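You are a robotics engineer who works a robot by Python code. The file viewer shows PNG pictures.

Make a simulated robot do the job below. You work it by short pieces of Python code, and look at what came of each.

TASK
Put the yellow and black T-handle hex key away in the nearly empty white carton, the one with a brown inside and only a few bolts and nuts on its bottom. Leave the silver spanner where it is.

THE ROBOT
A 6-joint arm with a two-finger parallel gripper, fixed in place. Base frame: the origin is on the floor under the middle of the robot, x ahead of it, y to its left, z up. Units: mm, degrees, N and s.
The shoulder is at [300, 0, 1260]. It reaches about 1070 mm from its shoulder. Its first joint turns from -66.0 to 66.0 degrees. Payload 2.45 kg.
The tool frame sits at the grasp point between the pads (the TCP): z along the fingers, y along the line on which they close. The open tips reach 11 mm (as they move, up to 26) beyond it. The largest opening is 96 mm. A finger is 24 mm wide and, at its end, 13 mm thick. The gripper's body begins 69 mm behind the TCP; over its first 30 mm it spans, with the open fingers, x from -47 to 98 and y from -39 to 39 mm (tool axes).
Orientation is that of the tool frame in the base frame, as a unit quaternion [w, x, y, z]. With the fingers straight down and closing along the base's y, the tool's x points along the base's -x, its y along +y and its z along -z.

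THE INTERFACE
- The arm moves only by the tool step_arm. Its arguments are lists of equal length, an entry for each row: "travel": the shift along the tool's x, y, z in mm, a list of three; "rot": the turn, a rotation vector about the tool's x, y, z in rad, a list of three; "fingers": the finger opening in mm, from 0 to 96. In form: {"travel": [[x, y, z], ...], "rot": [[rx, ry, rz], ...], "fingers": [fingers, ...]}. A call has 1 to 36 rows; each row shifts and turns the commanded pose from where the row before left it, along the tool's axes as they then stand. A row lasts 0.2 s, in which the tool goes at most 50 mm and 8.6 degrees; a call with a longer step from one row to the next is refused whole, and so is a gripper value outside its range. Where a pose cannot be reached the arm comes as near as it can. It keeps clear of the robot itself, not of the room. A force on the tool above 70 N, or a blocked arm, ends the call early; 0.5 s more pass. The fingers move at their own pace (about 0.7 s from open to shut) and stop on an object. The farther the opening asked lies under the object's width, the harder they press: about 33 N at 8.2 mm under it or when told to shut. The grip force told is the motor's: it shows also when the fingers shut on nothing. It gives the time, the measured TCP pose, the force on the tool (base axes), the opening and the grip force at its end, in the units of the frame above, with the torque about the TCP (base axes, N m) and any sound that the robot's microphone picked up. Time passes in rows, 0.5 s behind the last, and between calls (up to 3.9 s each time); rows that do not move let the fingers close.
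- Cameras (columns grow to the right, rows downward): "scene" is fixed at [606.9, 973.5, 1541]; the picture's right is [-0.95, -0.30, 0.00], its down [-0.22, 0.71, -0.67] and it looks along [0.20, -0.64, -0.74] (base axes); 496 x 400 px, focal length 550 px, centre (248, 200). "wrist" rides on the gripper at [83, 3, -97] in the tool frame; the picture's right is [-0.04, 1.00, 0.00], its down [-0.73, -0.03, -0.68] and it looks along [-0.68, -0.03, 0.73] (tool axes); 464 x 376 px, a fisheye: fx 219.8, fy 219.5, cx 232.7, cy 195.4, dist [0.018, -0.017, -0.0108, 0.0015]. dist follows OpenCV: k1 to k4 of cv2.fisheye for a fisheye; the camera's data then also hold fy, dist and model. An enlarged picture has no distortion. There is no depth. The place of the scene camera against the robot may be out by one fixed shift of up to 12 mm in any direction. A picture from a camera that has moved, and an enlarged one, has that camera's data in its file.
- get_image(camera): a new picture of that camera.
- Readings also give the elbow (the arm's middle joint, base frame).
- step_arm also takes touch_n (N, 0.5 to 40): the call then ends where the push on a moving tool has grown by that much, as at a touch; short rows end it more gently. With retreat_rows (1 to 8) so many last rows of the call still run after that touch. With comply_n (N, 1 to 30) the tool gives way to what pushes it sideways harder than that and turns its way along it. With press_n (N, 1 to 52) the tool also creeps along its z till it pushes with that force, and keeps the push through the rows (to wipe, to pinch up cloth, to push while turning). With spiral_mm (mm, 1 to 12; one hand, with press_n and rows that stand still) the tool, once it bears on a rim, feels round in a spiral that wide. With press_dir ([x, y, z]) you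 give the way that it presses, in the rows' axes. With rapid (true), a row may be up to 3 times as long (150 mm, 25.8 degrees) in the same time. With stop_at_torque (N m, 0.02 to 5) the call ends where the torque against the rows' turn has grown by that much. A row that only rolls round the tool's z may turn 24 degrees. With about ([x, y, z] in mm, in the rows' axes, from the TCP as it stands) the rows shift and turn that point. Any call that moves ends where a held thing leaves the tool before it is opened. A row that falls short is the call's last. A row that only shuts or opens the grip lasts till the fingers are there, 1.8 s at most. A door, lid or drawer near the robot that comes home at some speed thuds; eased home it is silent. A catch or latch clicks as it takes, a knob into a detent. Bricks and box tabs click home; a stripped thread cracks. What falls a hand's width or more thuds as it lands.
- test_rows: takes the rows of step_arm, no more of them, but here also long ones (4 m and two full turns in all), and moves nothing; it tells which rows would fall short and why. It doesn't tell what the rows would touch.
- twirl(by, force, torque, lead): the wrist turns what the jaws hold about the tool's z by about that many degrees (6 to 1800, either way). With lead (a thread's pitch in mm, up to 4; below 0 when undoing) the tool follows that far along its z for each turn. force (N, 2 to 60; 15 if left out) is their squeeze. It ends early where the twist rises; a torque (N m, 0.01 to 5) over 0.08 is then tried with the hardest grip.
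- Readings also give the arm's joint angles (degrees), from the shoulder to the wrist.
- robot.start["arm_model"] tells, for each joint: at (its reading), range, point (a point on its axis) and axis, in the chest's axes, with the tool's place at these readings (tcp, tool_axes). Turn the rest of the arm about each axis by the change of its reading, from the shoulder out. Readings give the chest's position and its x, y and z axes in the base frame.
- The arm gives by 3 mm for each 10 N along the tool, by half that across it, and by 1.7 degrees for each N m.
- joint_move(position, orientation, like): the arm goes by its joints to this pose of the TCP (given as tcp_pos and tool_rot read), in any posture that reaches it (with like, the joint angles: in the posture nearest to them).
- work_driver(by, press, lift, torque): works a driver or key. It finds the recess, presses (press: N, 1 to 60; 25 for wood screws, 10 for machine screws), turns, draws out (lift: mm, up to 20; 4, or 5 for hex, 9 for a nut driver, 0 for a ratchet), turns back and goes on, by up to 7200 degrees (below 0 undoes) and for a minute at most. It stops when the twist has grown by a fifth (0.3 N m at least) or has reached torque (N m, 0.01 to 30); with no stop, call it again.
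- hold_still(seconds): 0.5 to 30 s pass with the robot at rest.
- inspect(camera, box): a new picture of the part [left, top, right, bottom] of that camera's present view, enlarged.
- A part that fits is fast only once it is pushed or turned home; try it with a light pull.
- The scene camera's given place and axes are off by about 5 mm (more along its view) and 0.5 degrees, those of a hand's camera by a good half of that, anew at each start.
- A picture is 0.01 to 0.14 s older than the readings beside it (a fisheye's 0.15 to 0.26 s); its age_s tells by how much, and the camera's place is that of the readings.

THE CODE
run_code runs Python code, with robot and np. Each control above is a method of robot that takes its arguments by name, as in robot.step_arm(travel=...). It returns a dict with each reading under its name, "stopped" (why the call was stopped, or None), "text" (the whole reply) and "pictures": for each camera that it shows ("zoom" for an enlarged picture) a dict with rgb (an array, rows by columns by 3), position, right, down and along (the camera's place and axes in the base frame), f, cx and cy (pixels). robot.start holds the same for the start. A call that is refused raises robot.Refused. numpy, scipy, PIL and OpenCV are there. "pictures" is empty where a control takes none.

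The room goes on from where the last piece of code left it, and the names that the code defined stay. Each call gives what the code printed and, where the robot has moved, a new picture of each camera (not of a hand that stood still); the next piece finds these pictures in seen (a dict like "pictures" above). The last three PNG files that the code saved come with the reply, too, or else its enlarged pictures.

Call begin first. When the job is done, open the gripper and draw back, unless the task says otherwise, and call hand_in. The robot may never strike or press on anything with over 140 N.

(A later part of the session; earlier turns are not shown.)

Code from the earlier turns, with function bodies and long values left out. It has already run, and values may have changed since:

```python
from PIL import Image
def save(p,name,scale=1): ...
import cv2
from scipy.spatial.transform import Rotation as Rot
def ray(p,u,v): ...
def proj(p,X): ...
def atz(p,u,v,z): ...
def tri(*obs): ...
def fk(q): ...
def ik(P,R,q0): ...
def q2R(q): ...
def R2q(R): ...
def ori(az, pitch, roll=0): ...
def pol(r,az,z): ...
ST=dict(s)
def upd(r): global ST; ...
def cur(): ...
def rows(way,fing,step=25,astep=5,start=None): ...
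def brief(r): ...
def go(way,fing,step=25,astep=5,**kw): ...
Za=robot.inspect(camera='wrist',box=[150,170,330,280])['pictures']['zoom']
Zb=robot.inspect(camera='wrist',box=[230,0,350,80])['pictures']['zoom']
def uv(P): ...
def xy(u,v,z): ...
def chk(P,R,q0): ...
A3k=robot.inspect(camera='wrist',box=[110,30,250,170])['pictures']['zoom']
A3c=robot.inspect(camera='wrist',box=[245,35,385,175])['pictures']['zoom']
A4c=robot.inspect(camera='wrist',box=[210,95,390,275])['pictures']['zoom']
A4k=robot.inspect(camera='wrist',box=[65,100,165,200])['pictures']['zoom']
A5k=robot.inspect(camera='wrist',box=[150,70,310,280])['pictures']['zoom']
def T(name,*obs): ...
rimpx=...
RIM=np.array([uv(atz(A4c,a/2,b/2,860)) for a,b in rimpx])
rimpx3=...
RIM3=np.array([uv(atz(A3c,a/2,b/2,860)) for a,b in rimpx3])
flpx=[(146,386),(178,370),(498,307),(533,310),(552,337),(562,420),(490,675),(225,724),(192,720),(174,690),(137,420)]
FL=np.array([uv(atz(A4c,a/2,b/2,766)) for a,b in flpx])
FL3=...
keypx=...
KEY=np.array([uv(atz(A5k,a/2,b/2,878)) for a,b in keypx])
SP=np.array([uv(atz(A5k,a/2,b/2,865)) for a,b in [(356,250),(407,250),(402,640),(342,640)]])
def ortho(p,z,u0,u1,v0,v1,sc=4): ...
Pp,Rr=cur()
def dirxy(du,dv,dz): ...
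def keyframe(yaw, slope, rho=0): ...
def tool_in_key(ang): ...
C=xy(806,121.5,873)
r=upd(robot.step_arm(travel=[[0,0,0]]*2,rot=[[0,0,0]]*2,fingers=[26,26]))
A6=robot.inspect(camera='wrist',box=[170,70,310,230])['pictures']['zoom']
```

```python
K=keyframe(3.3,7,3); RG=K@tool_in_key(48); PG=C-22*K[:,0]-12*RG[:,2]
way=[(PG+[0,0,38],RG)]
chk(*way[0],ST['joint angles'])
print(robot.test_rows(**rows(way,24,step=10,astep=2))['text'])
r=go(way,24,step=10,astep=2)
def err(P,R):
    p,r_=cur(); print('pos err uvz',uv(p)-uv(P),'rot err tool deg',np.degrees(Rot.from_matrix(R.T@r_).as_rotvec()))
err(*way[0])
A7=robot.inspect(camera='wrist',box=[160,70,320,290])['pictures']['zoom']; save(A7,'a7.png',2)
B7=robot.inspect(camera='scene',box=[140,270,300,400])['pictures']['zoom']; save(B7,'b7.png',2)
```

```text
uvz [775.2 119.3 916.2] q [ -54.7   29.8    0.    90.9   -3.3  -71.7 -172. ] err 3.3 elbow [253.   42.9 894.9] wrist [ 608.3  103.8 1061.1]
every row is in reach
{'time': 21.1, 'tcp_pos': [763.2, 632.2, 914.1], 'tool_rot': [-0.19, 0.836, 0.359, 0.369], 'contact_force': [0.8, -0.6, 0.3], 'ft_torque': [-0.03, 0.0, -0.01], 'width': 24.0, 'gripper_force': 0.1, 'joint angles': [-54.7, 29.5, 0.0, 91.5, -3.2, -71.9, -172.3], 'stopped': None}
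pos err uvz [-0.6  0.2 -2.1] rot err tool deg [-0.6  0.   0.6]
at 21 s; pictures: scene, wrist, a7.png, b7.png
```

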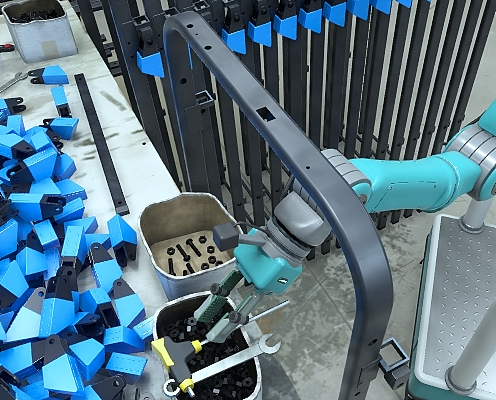

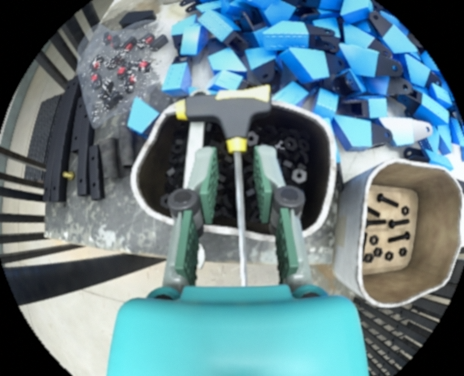

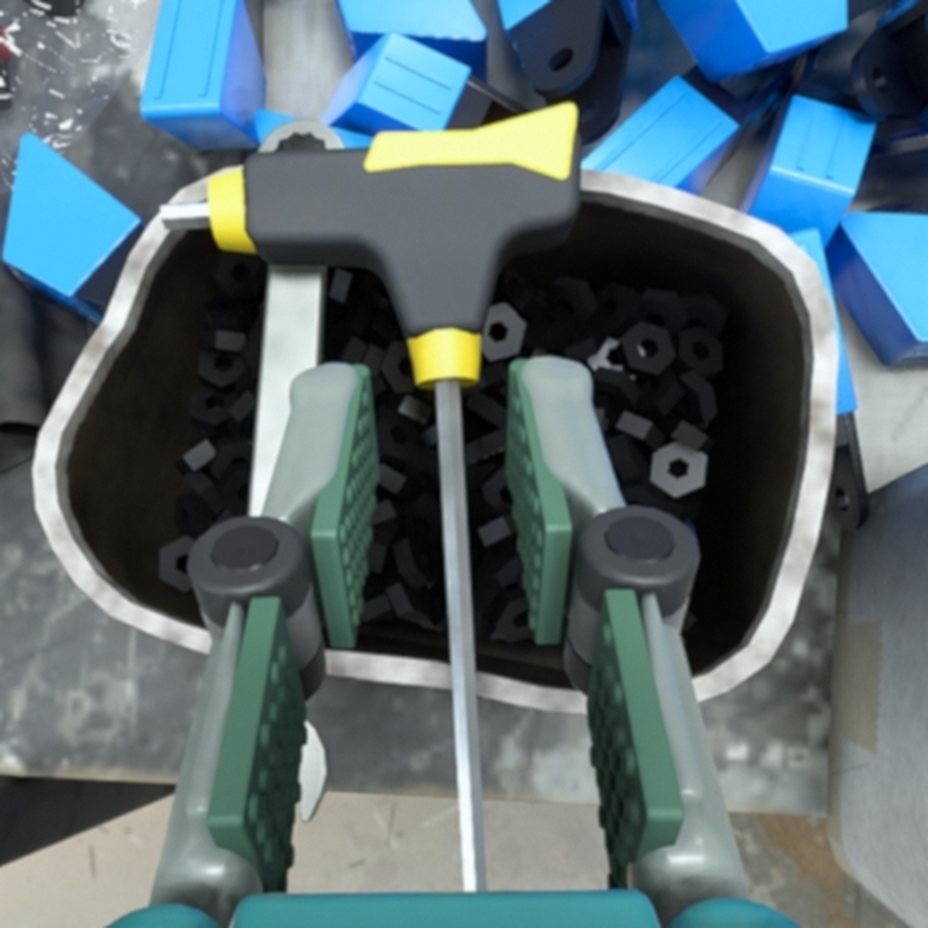

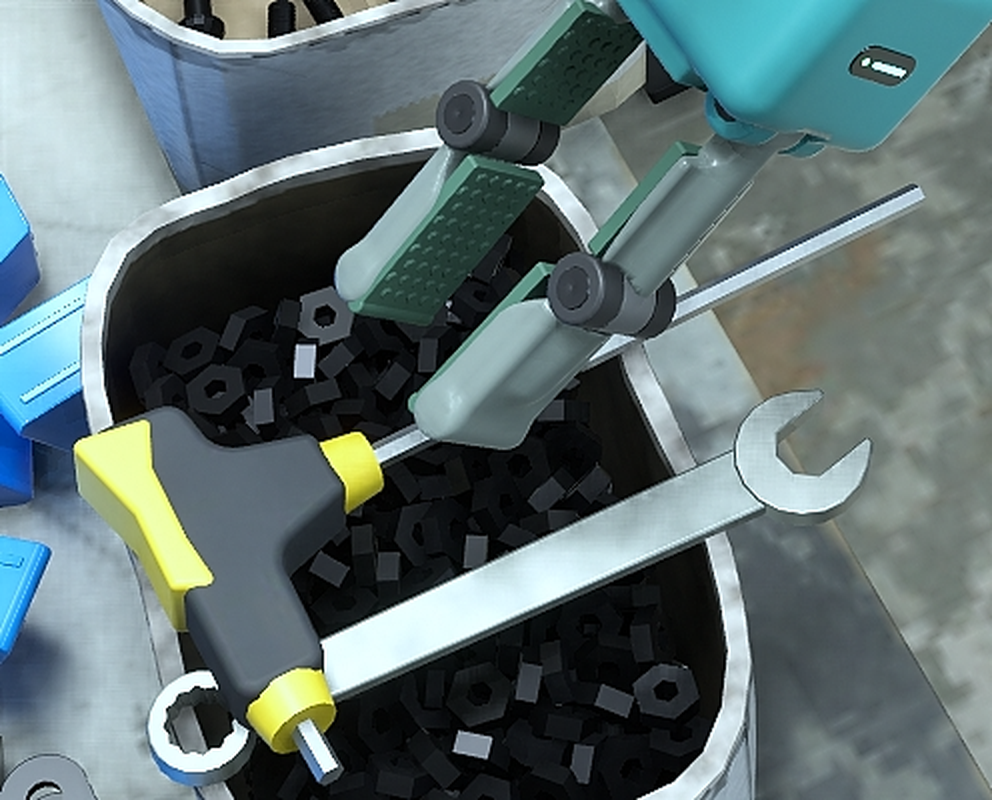

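```python
np.set_printoptions(suppress=True,precision=2)
def toolray(p,a,b,st=None):
    P,R=cur() if st is None else (np.array(st['tcp_pos']),q2R(st['tool_rot']))
    o,d=ray(p,a/2,b/2); return R.T@(o-P),R.T@d
def atx(p,a,b,x,st=None):
    o,d=toolray(p,a,b,st); return o+d*(x-o[0])/d[0]
for nm,l,r_,x in [('pad front top',(369,367),(510,365),12),('pad rear top',(334,533),(547,528),12),('pad rear bottom',(355,645),(537,643),-12),('knuckle',(244,550),(638,541),14),('prox pad top',(279,600),(605,592),11),('prox pad rear',(246,838),(642,820),11)]:
    a=atx(A7,*l,x); b=atx(A7,*r_,x); print(nm,a,b,'mid y',round((a[1]+b[1])/2,2))
kc=T('collar',(A3k,537,450),(A4k,592,602),(A5k,525,347),(A7,447,383))
P,R=cur()
for a,b,z in [(447,383,873),(463,675,862),(474,885,858)]:
    X=atz(A7,a/2,b/2,z); print(uv(X),'tool',R.T@(X-P),'after descent',R.T@(X-(P-[0,0,36])))
```

```text
pad front top [12.   -9.   22.95] [12.   15.36 22.03] mid y 3.18
pad rear top [ 12.   -11.26 -19.86] [ 12.    17.2  -20.05] mid y 2.97
pad rear bottom [-12.   -10.94 -19.29] [-12.    17.18 -19.77] mid y 3.12
knuckle [ 14.   -22.16 -24.85] [ 14.    27.97 -25.19] mid y 2.9
prox pad top [ 11.   -17.29 -30.97] [ 11.    23.22 -31.03] mid y 2.97
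prox pad rear [ 11.   -16.08 -62.18] [ 11.    21.94 -61.06] mid y 2.93
collar xyz [785.4 655.  873.1] uvz [806.38 119.93 873.1 ] [0.2, 0.5, 1.1, 1.5]
[807.47 118.83 873.  ] tool [-9.32  4.47 51.63] after descent [17.8   2.58 28.03]
[744.06 114.47 862.  ] tool [-59.27   6.25  10.86] after descent [-32.15   4.35 -12.74]
[697.96 111.24 858.  ] tool [-92.58   7.39 -21.41] after descent [-65.46   5.49 -45.01]
at 21 s; pictures: none, as the robot has not moved
```

```python
C=xy(806.4,122.3,873)
K=keyframe(3.5,7,3.5); RG=K@tool_in_key(48); PG=C-22*K[:,0]-11*RG[:,2]
way=[(PG,RG)]
print(robot.test_rows(**rows(way,24,step=5,astep=2))['text'])
r=go(way,24,step=5,astep=2,touch_n=4)
err(PG,RG)
A8=robot.inspect(camera='wrist',box=[160,70,320,290])['pictures']['zoom']; save(A8,'a8.png',2)
B8=robot.inspect(camera='scene',box=[140,270,300,400])['pictures']['zoom']; save(B8,'b8.png',2)
```

```text
every row is in reach
{'time': 23.2, 'tcp_pos': [763.7, 633.8, 876.9], 'tool_rot': [-0.194, 0.835, 0.361, 0.367], 'contact_force': [-0.5, -0.2, -0.6], 'ft_torque': [0.02, -0.04, 0.01], 'width': 24.0, 'gripper_force': 0.0, 'joint angles': [-54.6, 27.9, 0.0, 88.4, -2.7, -67.1, -172.3], 'stopped': None}
pos err uvz [-0.3   0.32 -0.62] rot err tool deg [-0.53 -0.01  0.34]
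at 23 s; pictures: scene, wrist, a8.png, b8.png
```

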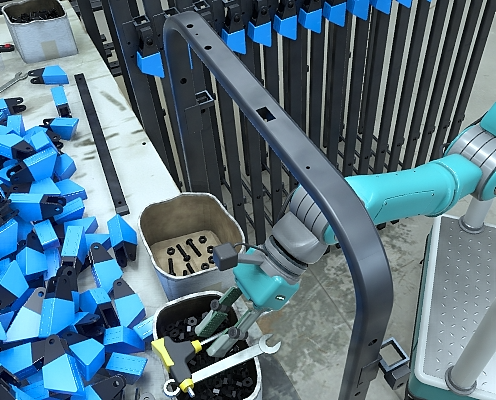

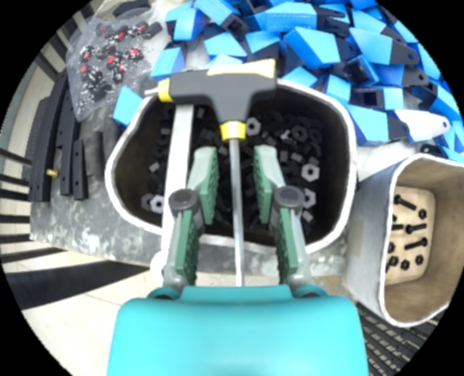

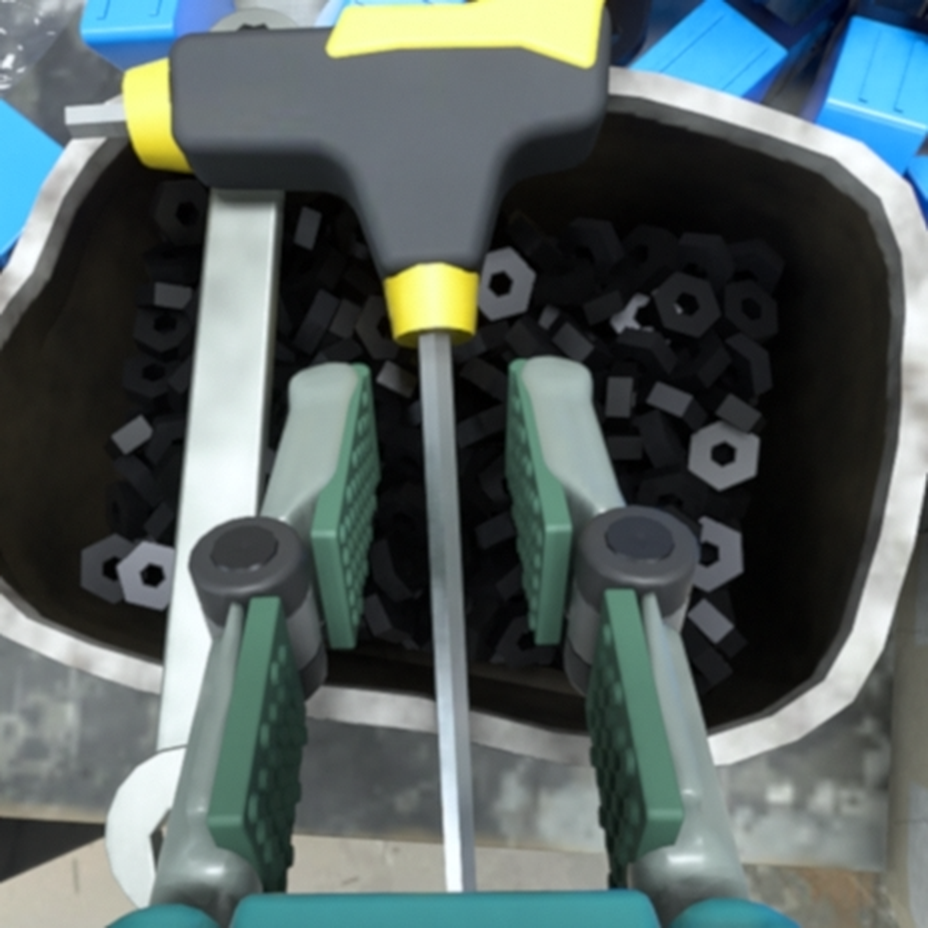

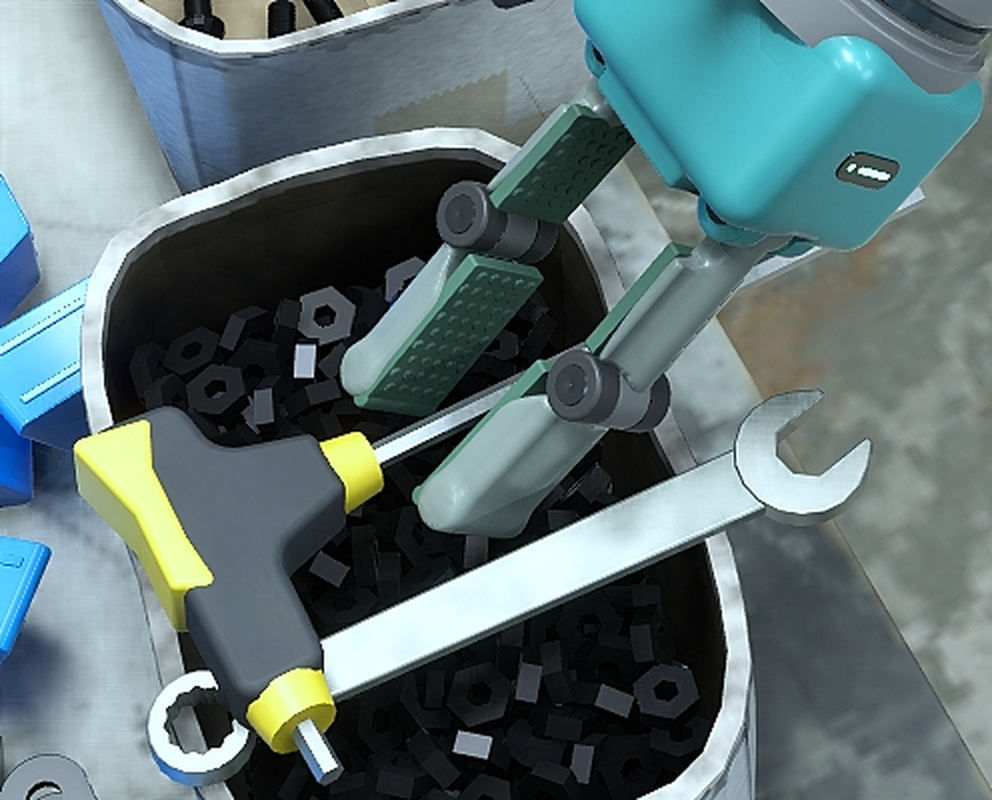

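```python
P,R=cur()
r=go([(P+[0,0,-2.5],R)],24,step=2,touch_n=4)
z3=[[0,0,0]]
r=upd(robot.step_arm(travel=z3*6,rot=z3*6,fingers=[18,13,9,5,0,0])); brief(r); print(r['text'])
A9=robot.inspect(camera='wrist',box=[160,60,320,280])['pictures']['zoom']; save(A9,'a9.png',2)
B9=robot.inspect(camera='scene',box=[140,270,300,400])['pictures']['zoom']; save(B9,'b9.png',2)
```

```text
{'time': 24.1, 'tcp_pos': [763.3, 633.8, 874.7], 'tool_rot': [-0.196, 0.834, 0.361, 0.368], 'contact_force': [-0.4, 0.5, 0.4], 'ft_torque': [-0.01, 0.01, -0.01], 'width': 24.0, 'gripper_force': 0.1, 'joint angles': [-54.6, 27.7, 0.0, 88.3, -2.8, -66.8, -172.2], 'stopped': None}
{'time': 26.6, 'tcp_pos': [763.8, 634.0, 874.9], 'tool_rot': [-0.198, 0.834, 0.36, 0.368], 'contact_force': [-0.7, -0.7, -0.5], 'ft_torque': [-0.01, 0.02, -0.01], 'width': 5.3, 'gripper_force': 31.3, 'joint angles': [-54.6, 27.7, 0.0, 88.3, -2.6, -66.6, -172.2], 'stopped': None}
time: 26.6
tcp_pos: [763.8, 634.0, 874.9]
tool_rot: [-0.198, 0.834, 0.36, 0.368]
contact_force: [-0.7, -0.7, -0.5]
mean force: [0.04, 0.01, -0.04]
ft_torque: [-0.01, 0.02, -0.01]
width: 5.3
gripper_force: 31.3
joint angles: [-54.6, 27.7, 0.0, 88.3, -2.6, -66.6, -172.2]
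elbow: [439.3, 197.1, 886.8]
joints allow a turn about the tool's z of: [340.0, 0.0]
chest position: [303.0, 1.7, 1258.7]
chest axes: [[1.0, 0.0, -0.0018], [0.0, 1.0, -0.001], [0.0018, 0.001, 1.0]]
at 27 s; pictures: scene, wrist, a9.png, b9.png
```

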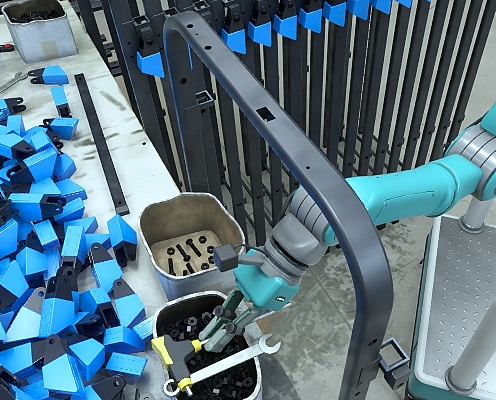

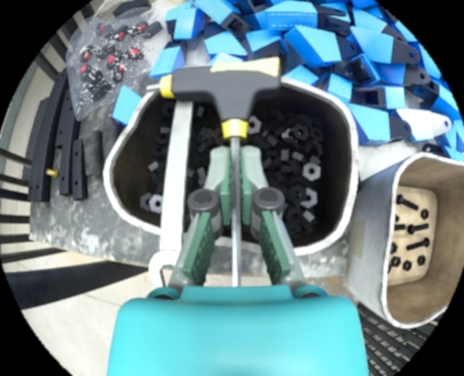

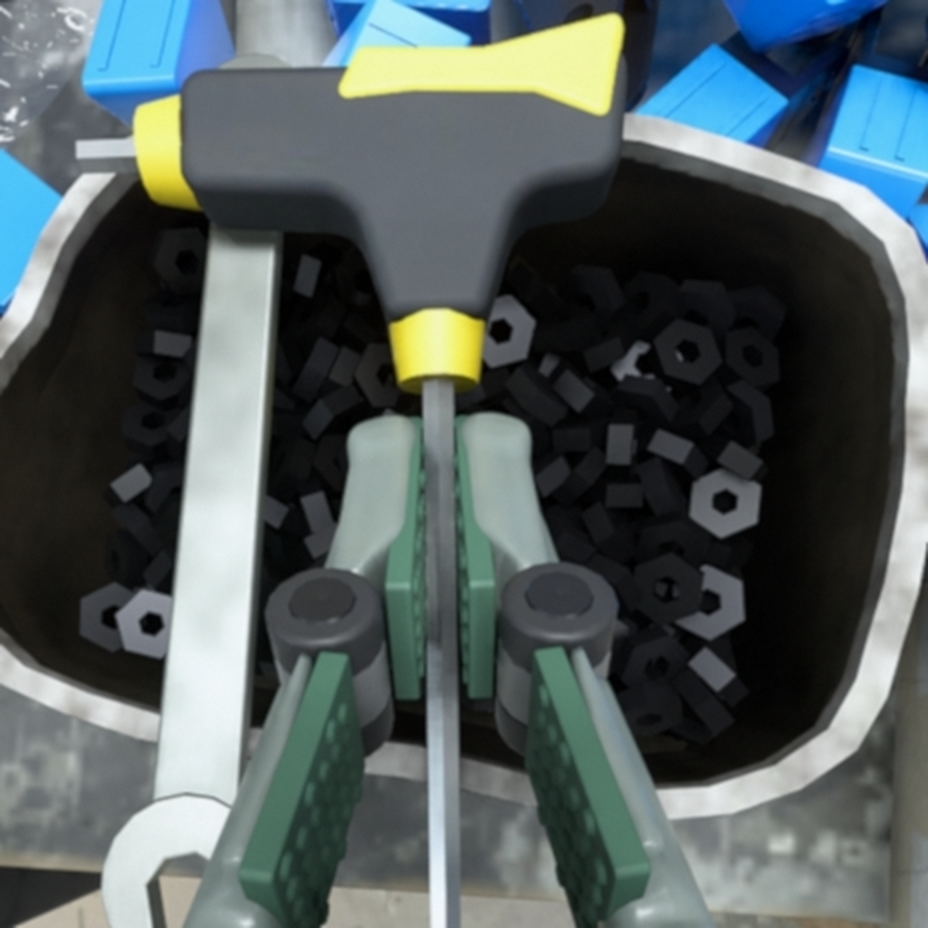

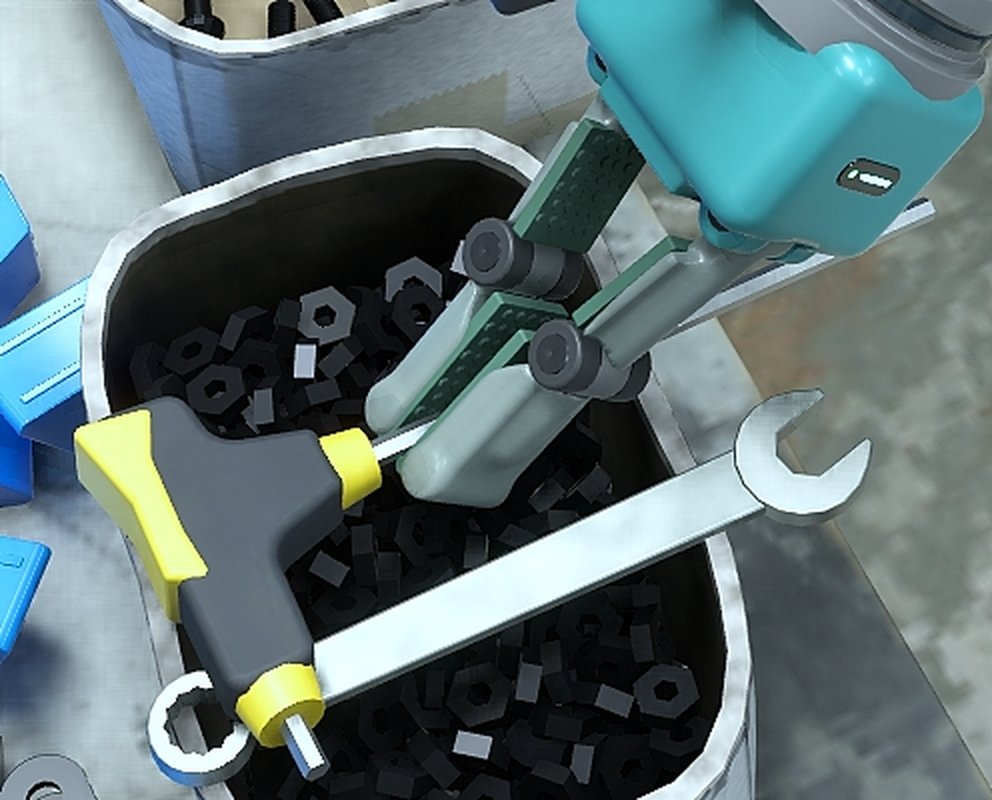

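```python
ST9=dict(ST)
P,R=cur()
r=go([(P+[0,0,12],R)],0,step=2)
r=go([(P+[0,0,55],R)],0,step=6)
r=upd(robot.hold_still(seconds=1)); print(r['text'])
A10=robot.inspect(camera='wrist',box=[160,60,320,280])['pictures']['zoom']; save(A10,'a10.png',2)
B10=robot.inspect(camera='scene',box=[140,270,300,400])['pictures']['zoom']; save(B10,'b10.png',2)
```

```text
{'time': 28.3, 'tcp_pos': [764.4, 634.0, 887.3], 'tool_rot': [-0.198, 0.834, 0.36, 0.368], 'contact_force': [0.3, 0.2, -1.0], 'ft_torque': [-0.05, 0.03, 0.03], 'width': 5.3, 'gripper_force': 31.6, 'joint angles': [-54.6, 28.3, 0.0, 89.2, -2.6, -68.1, -172.3], 'stopped': None}
{'time': 29.4, 'tcp_pos': [762.5, 634.8, 909.1], 'tool_rot': [-0.198, 0.834, 0.36, 0.368], 'contact_force': [0.3, -0.4, -0.8], 'ft_torque': [-0.02, 0.04, 0.0], 'width': 5.3, 'gripper_force': 31.9, 'joint angles': [-54.6, 29.3, 0.0, 90.8, -2.5, -70.8, -172.3], 'stopped': None}
time: 30.4
tcp_pos: [762.6, 634.9, 908.8]
tool_rot: [-0.198, 0.834, 0.36, 0.368]
contact_force: [-0.1, -0.7, -0.3]
mean force: [0.08, 0.01, -0.61]
ft_torque: [-0.07, 0.02, -0.01]
width: 5.3
gripper_force: 31.9
joint angles: [-54.6, 29.3, 0.0, 90.7, -2.5, -70.7, -172.3]
elbow: [447.4, 205.9, 894.5]
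chest position: [303.0, 1.7, 1258.7]
chest axes: [[1.0, 0.0, -0.0018], [0.0, 1.0, -0.001], [0.0018, 0.001, 1.0]]
at 30 s; pictures: scene, wrist, a10.png, b10.png
```

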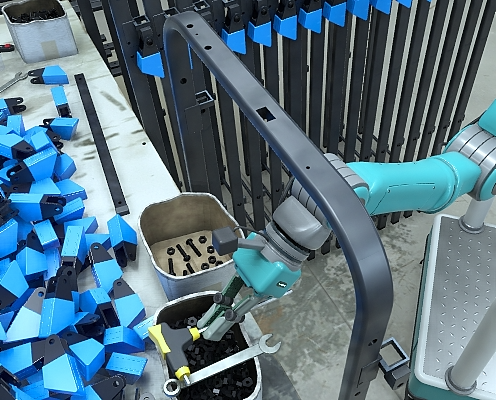

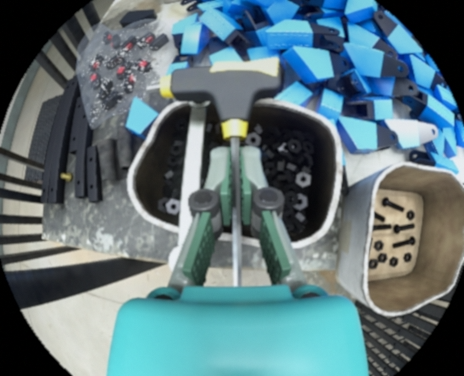

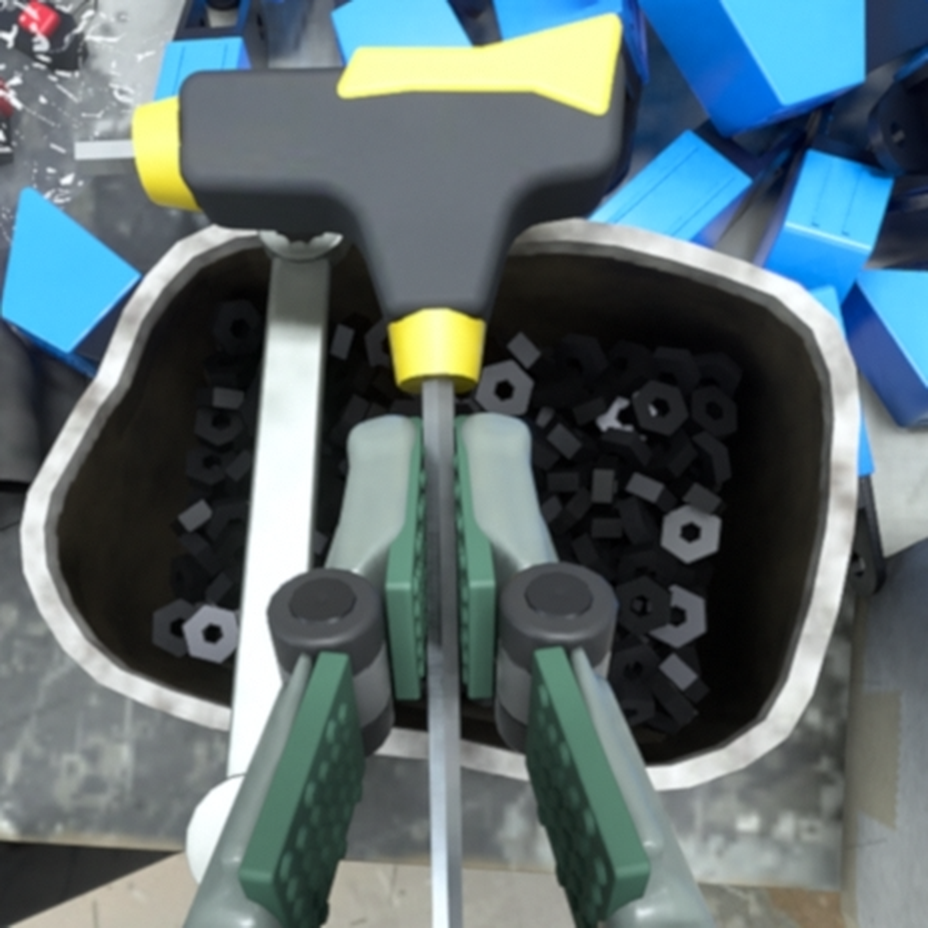

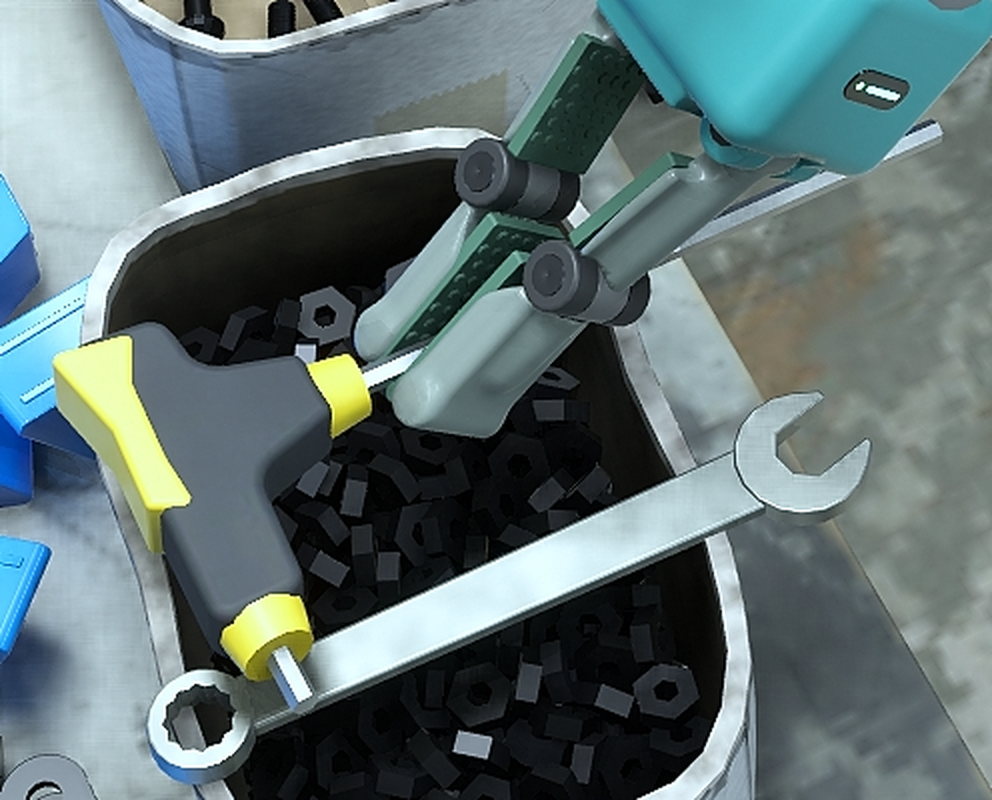

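```python
np.set_printoptions(suppress=True,precision=1)
# far leg: planes through the silhouette edges
def plane(p,a,b):
    o,d1=ray(p,a[0]/2,a[1]/2); _,d2=ray(p,b[0]/2,b[1]/2); n=np.cross(d1,d2); return n/np.linalg.norm(n),o
n1,o1=plane(A3c,(928,392),(430,920)); n2,o2=plane(A4c,(928,541),(790,567))
for z in (860,950,1050):
    X=np.linalg.solve(np.array([n1,n2,[0,0,1]]),[n1@o1,n2@o2,z]); print('leg far-inner edge',uv(X))
P9=np.array(ST9['tcp_pos']); R9=q2R(ST9['tool_rot'])
TK=tool_in_key(48)
cT=R9.T@(xy(806.4,122.5,873)-P9); cT[1]=0; print('collar in tool',cT)
kp=np.array([[a,b,c] for a,b in [(58,-32),(55,0),(52,45),(29,45),(29,-31),(12,9),(12,-9)] for c in (-10,10)]+[[41,64,0],[41,53,-8],[0,0,-7]]+[[-t,0,-3] for t in range(10,150,7)])
gp=[[x,y,z] for x in (-12,12) for y in (-16,16) for z in (26,)]+[[x,y,-25] for x in (-14,14) for y in (-30,30)]+[[x,y,z] for x in (-47,98) for y in (-39,39) for z in (-69,-99)]
camp=np.array([[x,y,z] for x in (70,110) for y in (-20,20) for z in (-80,-125)])
gp=np.array(gp)
def pose(u,v,z,yaw,slope,rho=0):
    K=keyframe(yaw,slope,rho); R=K@TK; Cc=xy(u,v,z); return Cc-R@cT,R
def report(u,v,z,yaw,slope,qq):
    P,R=pose(u,v,z,yaw,slope); K=R@TK.T
    q,e=ik(P,R,qq); pts=fk(q)[0]
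    kw=np.array([uv(xy(u,v,z)+K@k) for k in kp]); g=np.array([uv(P+R@k) for k in gp]); cm=np.array([uv(P+R@k) for k in camp])
    sh=kw[17:]; zr=np.interp(9,sh[:,1],sh[:,2]) if sh[-1,1]>9>sh[0,1] else np.nan
    print((u,v,z,yaw,slope),'q',q,round(e,1),'\n   wrist',uv(pts[5]),'handle min',kw[:17].min(0),'max',kw[:17].max(0),'tip',kw[-1],'shaft z at rim %.0f'%zr,'\n   finger zmin %.0f body zmin %.0f'%(g[:4,2].min(),g[8:,2].min()),'cam min',cm.min(0),'max',cm.max(0))
    return q
Pn,Rn=cur(); print('collar now',uv(Pn+Rn@cT))
plan=[(800,115,925,-5,5),(775,40,925,-35,3),(745,-35,920,-65,0),(727,-70,915,-90,0),(727,-72,880,-90,-15),(727,-76,845,-90,-30),(727,-80,815,-90,-34),(727,-82,805,-90,-34)]
qq=ST['joint angles']
for p in plan: qq=report(*p,qq)
way=[pose(*p) for p in plan]
print(robot.test_rows(**rows(way,0,step=30,astep=8))['text'])
```

```text
leg far-inner edge [ 694.9 -165.9  860. ]
leg far-inner edge [ 699.  -166.5  950. ]
leg far-inner edge [ 703.6 -167.1 1050. ]
collar in tool [18.2  0.  24.2]
collar now [806.2 123.8 906.9]
(800, 115, 925, -5, 5) q [ -57.3   31.5    0.    90.9  -12.9  -77.  -165.1] 0.0 
   wrist [ 608.5  131.8 1079.2] handle min [800.6  78.  916.1] max [856.4 175.2 940. ] tip [658.3 127.4 909.5] shaft z at rim nan 
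   finger zmin 902 body zmin 941 cam min [ 724.7   96.3 1033.9] max [ 788.2  141.4 1093.8]
(775, 40, 925, -35, 3) q [ -58.3   33.8    0.    87.8  -31.9  -88.3 -140.5] 0.0 
   wrist [ 622.1  147.2 1085.8] handle min [775.3 -19.7 915.6] max [845.2  68.9 938. ] tip [658.2 121.8 914.5] shaft z at rim nan 
   finger zmin 902 body zmin 945 cam min [ 707.1   28.6 1035.2] max [ 779.3   95.9 1095.4]
(745, -35, 920, -65, 0) q [ -55.7   39.3    0.    78.5  -41.5 -101.6 -119. ] 0.0 
   wrist [ 669.8  126.4 1090.4] handle min [ 729.2 -101.1  910. ] max [820.3 -35.  930. ] tip [684.6  94.6 917. ] shaft z at rim 917 
   finger zmin 898 body zmin 946 cam min [ 700.9  -42.1 1032. ] max [ 762.5   29.  1092.2]
(727, -70, 915, -90, 0) q [ -53.5   46.6    0.    64.1  -45.1 -110.8  -98.2] 0.0 
   wrist [ 727.1  108.  1085.4] handle min [ 695. -128.  905.] max [791. -70. 925.] tip [727.  73. 912.] shaft z at rim 912 
   finger zmin 893 body zmin 941 cam min [ 707.   -68.5 1027. ] max [ 747.    -8.7 1087.2]
(727, -72, 880, -90, -15) q [ -49.4   45.9    0.    66.2  -29.1 -111.6  -96.6] 0.0 
   wrist [ 727.1   55.9 1090.7] handle min [ 695.  -130.6  855.3] max [791.  -70.2 886.6] tip [727.   66.9 914.1] shaft z at rim 899 
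   finger zmin 865 body zmin 933 cam min [ 707.  -106.5  996.3] max [ 747.   -50.4 1054.6]
(727, -76, 845, -90, -30) q [ -44.5   45.2    0.    66.2  -12.9 -110.8  -95.2] 0.0 
   wrist [ 727.1   -7.  1081.6] handle min [ 695.  -131.2  807.3] max [791.  -72.5 847.7] tip [727.   49.3 913.9] shaft z at rim 891 
   finger zmin 837 body zmin 923 cam min [ 707.  -144.1  957.6] max [ 747.   -95.6 1010. ]
(727, -80, 815, -90, -34) q [ -42.9   44.3    0.    64.1   -8.4 -107.9  -94.8] 0.0 
   wrist [ 727.1  -27.7 1055.8] handle min [ 695.  -133.7  774.3] max [791.  -76.1 816.6] tip [727.   40.2 892.5] shaft z at rim 871 
   finger zmin 809 body zmin 898 cam min [ 707.  -156.4  925.3] max [ 747.  -110.5  975.5]
(727, -82, 805, -90, -34) q [ -42.7   44.     0.    63.2   -8.3 -106.6  -94.7] 0.0 
   wrist [ 727.1  -29.7 1045.8] handle min [ 695.  -135.7  764.3] max [791.  -78.1 806.6] tip [727.   38.2 882.5] shaft z at rim 863 
   finger zmin 799 body zmin 888 cam min [ 707.  -158.4  915.3] max [ 747.  -112.5  965.5]
every row is in reach
at 30 s; pictures: scene, wrist
```

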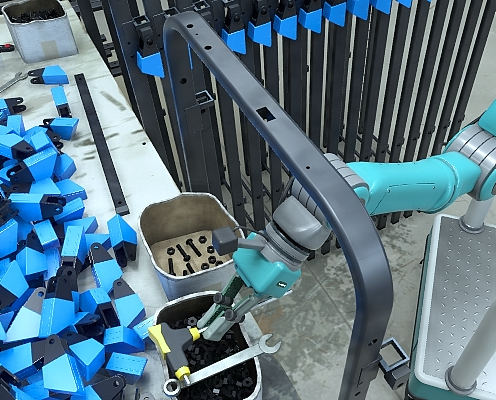

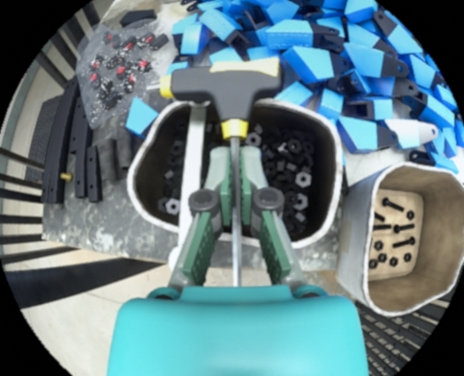

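```python
def atu(p,a,b,u):
    o,d=ray(p,a/2,b/2); n=np.array([1,1,0])/2**.5; t=(u-uv(o)[0])/(d@n); return uv(o+t*d)
print('underside far edge',atu(Za,500,423,709),'near edge',atu(Za,500,478,669),'top near',atu(Za,500,495,669))
plan=[(800,115,915,-5,5),(775,40,912,-35,3),(745,-35,906,-65,0),(727,-68,900,-90,-3)]
qq=ST['joint angles']
for p in plan: qq=report(*p,qq)
way=[pose(*p) for p in plan]
print(robot.test_rows(**rows(way,0,step=12,astep=4))['text'])
r=go(way[:2],0,step=12,astep=4); err(*way[1]); print(r['text'])
```

```text
underside far edge [ 709.    42.6 1195.5] near edge [ 669.    39.1 1189.3] top near [ 669.    39.1 1198. ]
(800, 115, 915, -5, 5) q [ -57.3   30.9    0.    90.3  -12.9  -75.9 -164.8] 0.0 
   wrist [ 608.5  131.8 1069.2] handle min [800.6  78.  906.1] max [856.4 175.2 930. ] tip [658.3 127.4 899.5] shaft z at rim nan 
   finger zmin 892 body zmin 931 cam min [ 724.7   96.3 1023.9] max [ 788.2  141.4 1083.8]
(775, 40, 912, -35, 3) q [ -58.3   33.1    0.    87.   -31.9  -87.  -139.7] 0.0 
   wrist [ 622.1  147.2 1072.8] handle min [775.3 -19.7 902.6] max [845.2  68.9 925. ] tip [658.2 121.8 901.5] shaft z at rim nan 
   finger zmin 889 body zmin 932 cam min [ 707.1   28.6 1022.2] max [ 779.3   95.9 1082.4]
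(745, -35, 906, -65, 0) q [ -55.7   38.6    0.    77.7  -41.3 -100.4 -117.9] 0.0 
   wrist [ 669.8  126.4 1076.4] handle min [ 729.2 -101.1  896. ] max [820.3 -35.  916. ] tip [684.6  94.6 903. ] shaft z at rim 903 
   finger zmin 884 body zmin 932 cam min [ 700.9  -42.1 1018. ] max [ 762.5   29.  1078.2]
(727, -68, 900, -90, -3) q [ -52.9   46.2    0.    64.   -41.7 -110.4  -97.1] 0.0 
   wrist [ 727.1  100.9 1079.5] handle min [ 695.  -126.4  887. ] max [791.  -67.6 909.4] tip [727.   75.  904.5] shaft z at rim 901 
   finger zmin 880 body zmin 931 cam min [ 707.   -73.8 1013.5] max [ 747.   -14.4 1073.7]
every row is in reach
{'time': 33.0, 'tcp_pos': [790.0, 571.4, 914.4], 'tool_rot': [-0.033, 0.92, 0.081, 0.382], 'contact_force': [0.1, 0.2, -0.8], 'ft_torque': [-0.02, 0.04, 0.02], 'width': 5.3, 'gripper_force': 31.3, 'joint angles': [-58.4, 32.9, 0.0, 87.6, -32.1, -87.2, -139.9], 'stopped': None}
pos err uvz [ 0.1  0.4 -1.8] rot err tool deg [-0.   0.1 -0.1]
time: 33.0
tcp_pos: [790.0, 571.4, 914.4]
tool_rot: [-0.033, 0.92, 0.081, 0.382]
contact_force: [0.1, 0.2, -0.8]
ft_torque: [-0.02, 0.04, 0.02]
width: 5.3
gripper_force: 31.3
joint angles: [-58.4, 32.9, 0.0, 87.6, -32.1, -87.2, -139.9]
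elbow: [442.1, 236.7, 910.5]
joints allow a turn about the tool's z of: [310.0, -30.0]
chest position: [303.0, 1.8, 1258.7]
chest axes: [[1.0, 0.0, -0.0018], [0.0, 1.0, -0.001], [0.0018, 0.001, 1.0]]
at 33 s; pictures: scene, wrist
```

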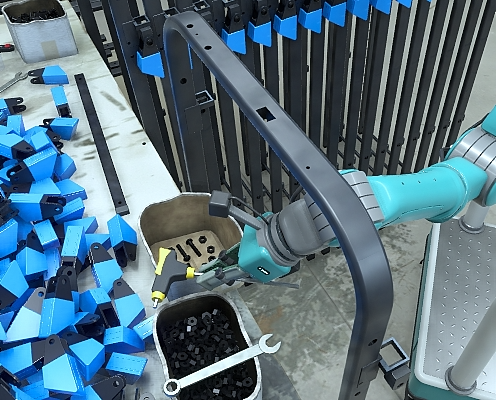

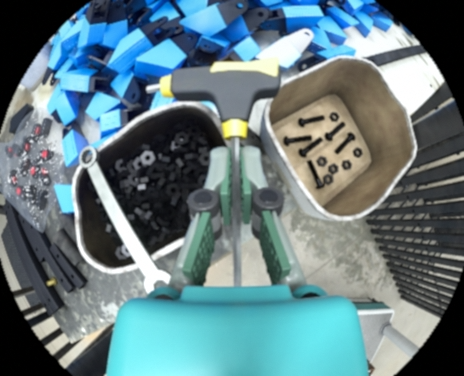

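```python
r=go(way[2:],0,step=12,astep=4); err(*way[3])
A11=robot.inspect(camera='wrist',box=[120,30,350,280])['pictures']['zoom']; save(A11,'a11.png',2)
B11=robot.inspect(camera='scene',box=[120,150,320,320])['pictures']['zoom']; save(B11,'b11.png',2)
```

```text
{'time': 36.3, 'tcp_pos': [841.4, 486.2, 909.0], 'tool_rot': [0.128, 0.872, -0.358, 0.308], 'contact_force': [0.7, -0.1, -1.0], 'ft_torque': [0.03, 0.08, 0.0], 'width': 5.3, 'gripper_force': 31.5, 'joint angles': [-53.0, 46.0, 0.0, 64.9, -42.0, -111.0, -97.8], 'stopped': None}
pos err uvz [-0.4 -0.4  1.7] rot err tool deg [ 0.1 -0.  -0.3]
at 36 s; pictures: scene, wrist, a11.png, b11.png
```

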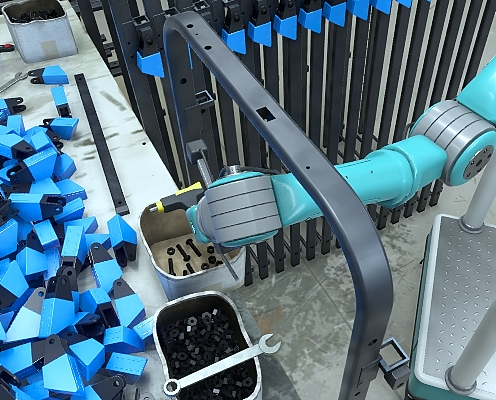

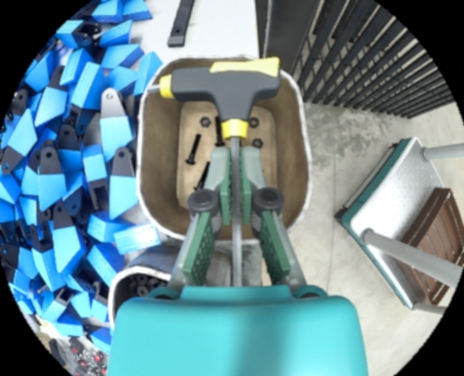

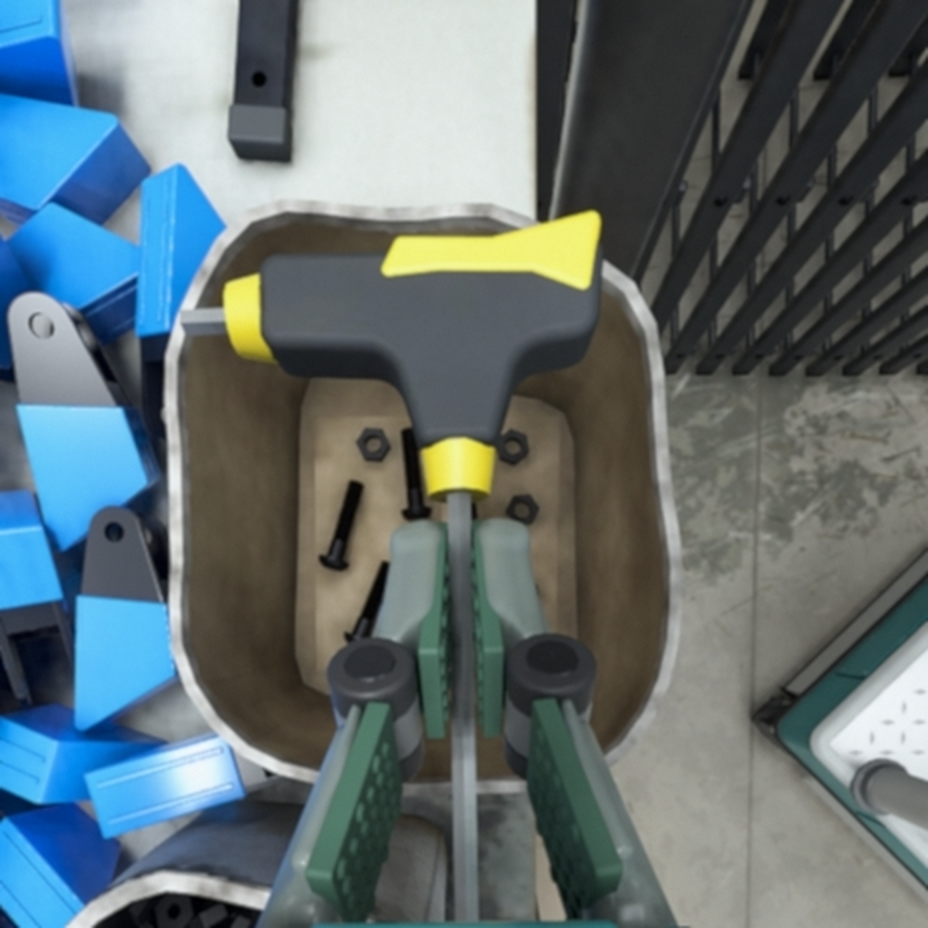

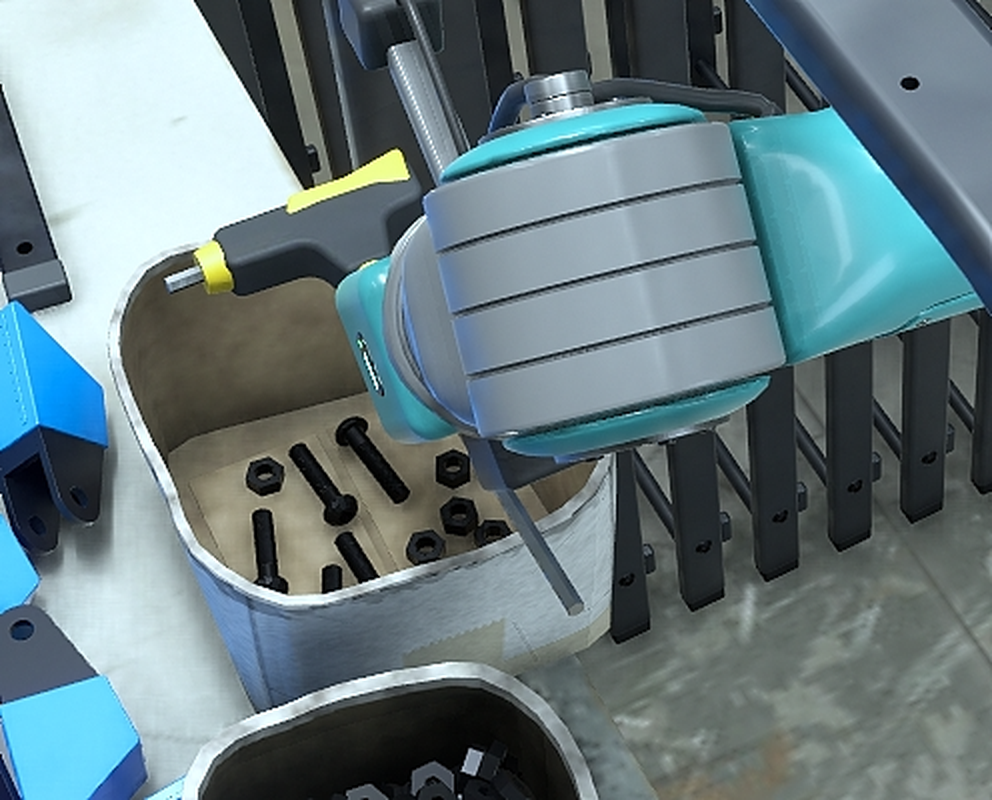

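```python
def fix(p):
    p=dict(p); P,R=cur(); p['position']=np.array(p['position'])-3*R[:,1]; return p
F11=fix(A11)
print('rim',np.array([uv(atz(F11,a/2,b/2,860))[:2] for a,b in [(186,340),(200,290),(240,235),(285,213),(400,220),(490,218),(610,285),(645,335),(655,450),(667,560),(658,680),(600,755),(520,780),(410,783),(300,765),(230,730),(188,650),(185,500)]]).round().tolist())
print('floor',np.array([uv(atz(F11,a/2,b/2,766))[:2] for a,b in [(312,378),(302,400),(296,650),(303,683),(515,396),(560,410),(575,435),(577,630)]]).round().tolist())
print('nuts',[uv(atz(F11,a/2,b/2,772)) for a,b in [(373,444),(512,446),(522,510)]])
P,R=cur(); print('collar',uv(P+R@cT),'short tip',uv(atz(F11,182/2,322/2,900)),'corner',uv(atz(F11,598/2,212/2,908)))
way=[pose(727,-70,878,-90,-15),pose(727,-74,848,-90,-28)]
r=go(way,0,step=5,astep=2.5,touch_n=3); err(*way[-1])
A12=robot.inspect(camera='wrist',box=[110,20,360,280])['pictures']['zoom']; save(A12,'a12.png',2)
B12=robot.inspect(camera='scene',box=[120,150,320,320])['pictures']['zoom']; save(B12,'b12.png',2)
```

```text
rim [[805.0, -122.0], [800.0, -136.0], [788.0, -151.0], [775.0, -156.0], [742.0, -153.0], [717.0, -152.0], [683.0, -133.0], [674.0, -119.0], [671.0, -87.0], [668.0, -55.0], [670.0, -21.0], [688.0, 1.0], [712.0, 8.0], [744.0, 9.0], [777.0, 2.0], [798.0, -9.0], [809.0, -33.0], [808.0, -77.0]]
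floor [[791.0, -147.0], [796.0, -138.0], [803.0, -28.0], [801.0, -13.0], [702.0, -136.0], [682.0, -130.0], [676.0, -119.0], [676.0, -33.0]]
nuts [array([ 764.3, -116.3,  772. ]), array([ 704.3, -113.4,  772. ]), array([700.6, -86.1, 772. ])]
collar [726.8 -68.4 901.7] short tip [ 788.  -107.9  900. ] corner [ 697.3 -122.6  908. ]
{'time': 39.0, 'tcp_pos': [850.2, 477.7, 867.0], 'tool_rot': [0.047, 0.916, -0.383, 0.11], 'contact_force': [0.1, -0.2, 0.0], 'ft_torque': [0.06, 0.07, 0.0], 'width': 5.3, 'gripper_force': 32.0, 'joint angles': [-45.2, 45.1, 0.0, 67.0, -14.7, -111.5, -94.9], 'stopped': None}
pos err uvz [-0.2 -0.8 -0. ] rot err tool deg [-0.2 -0.3  0.4]
at 39 s; pictures: scene, wrist, a12.png, b12.png
```

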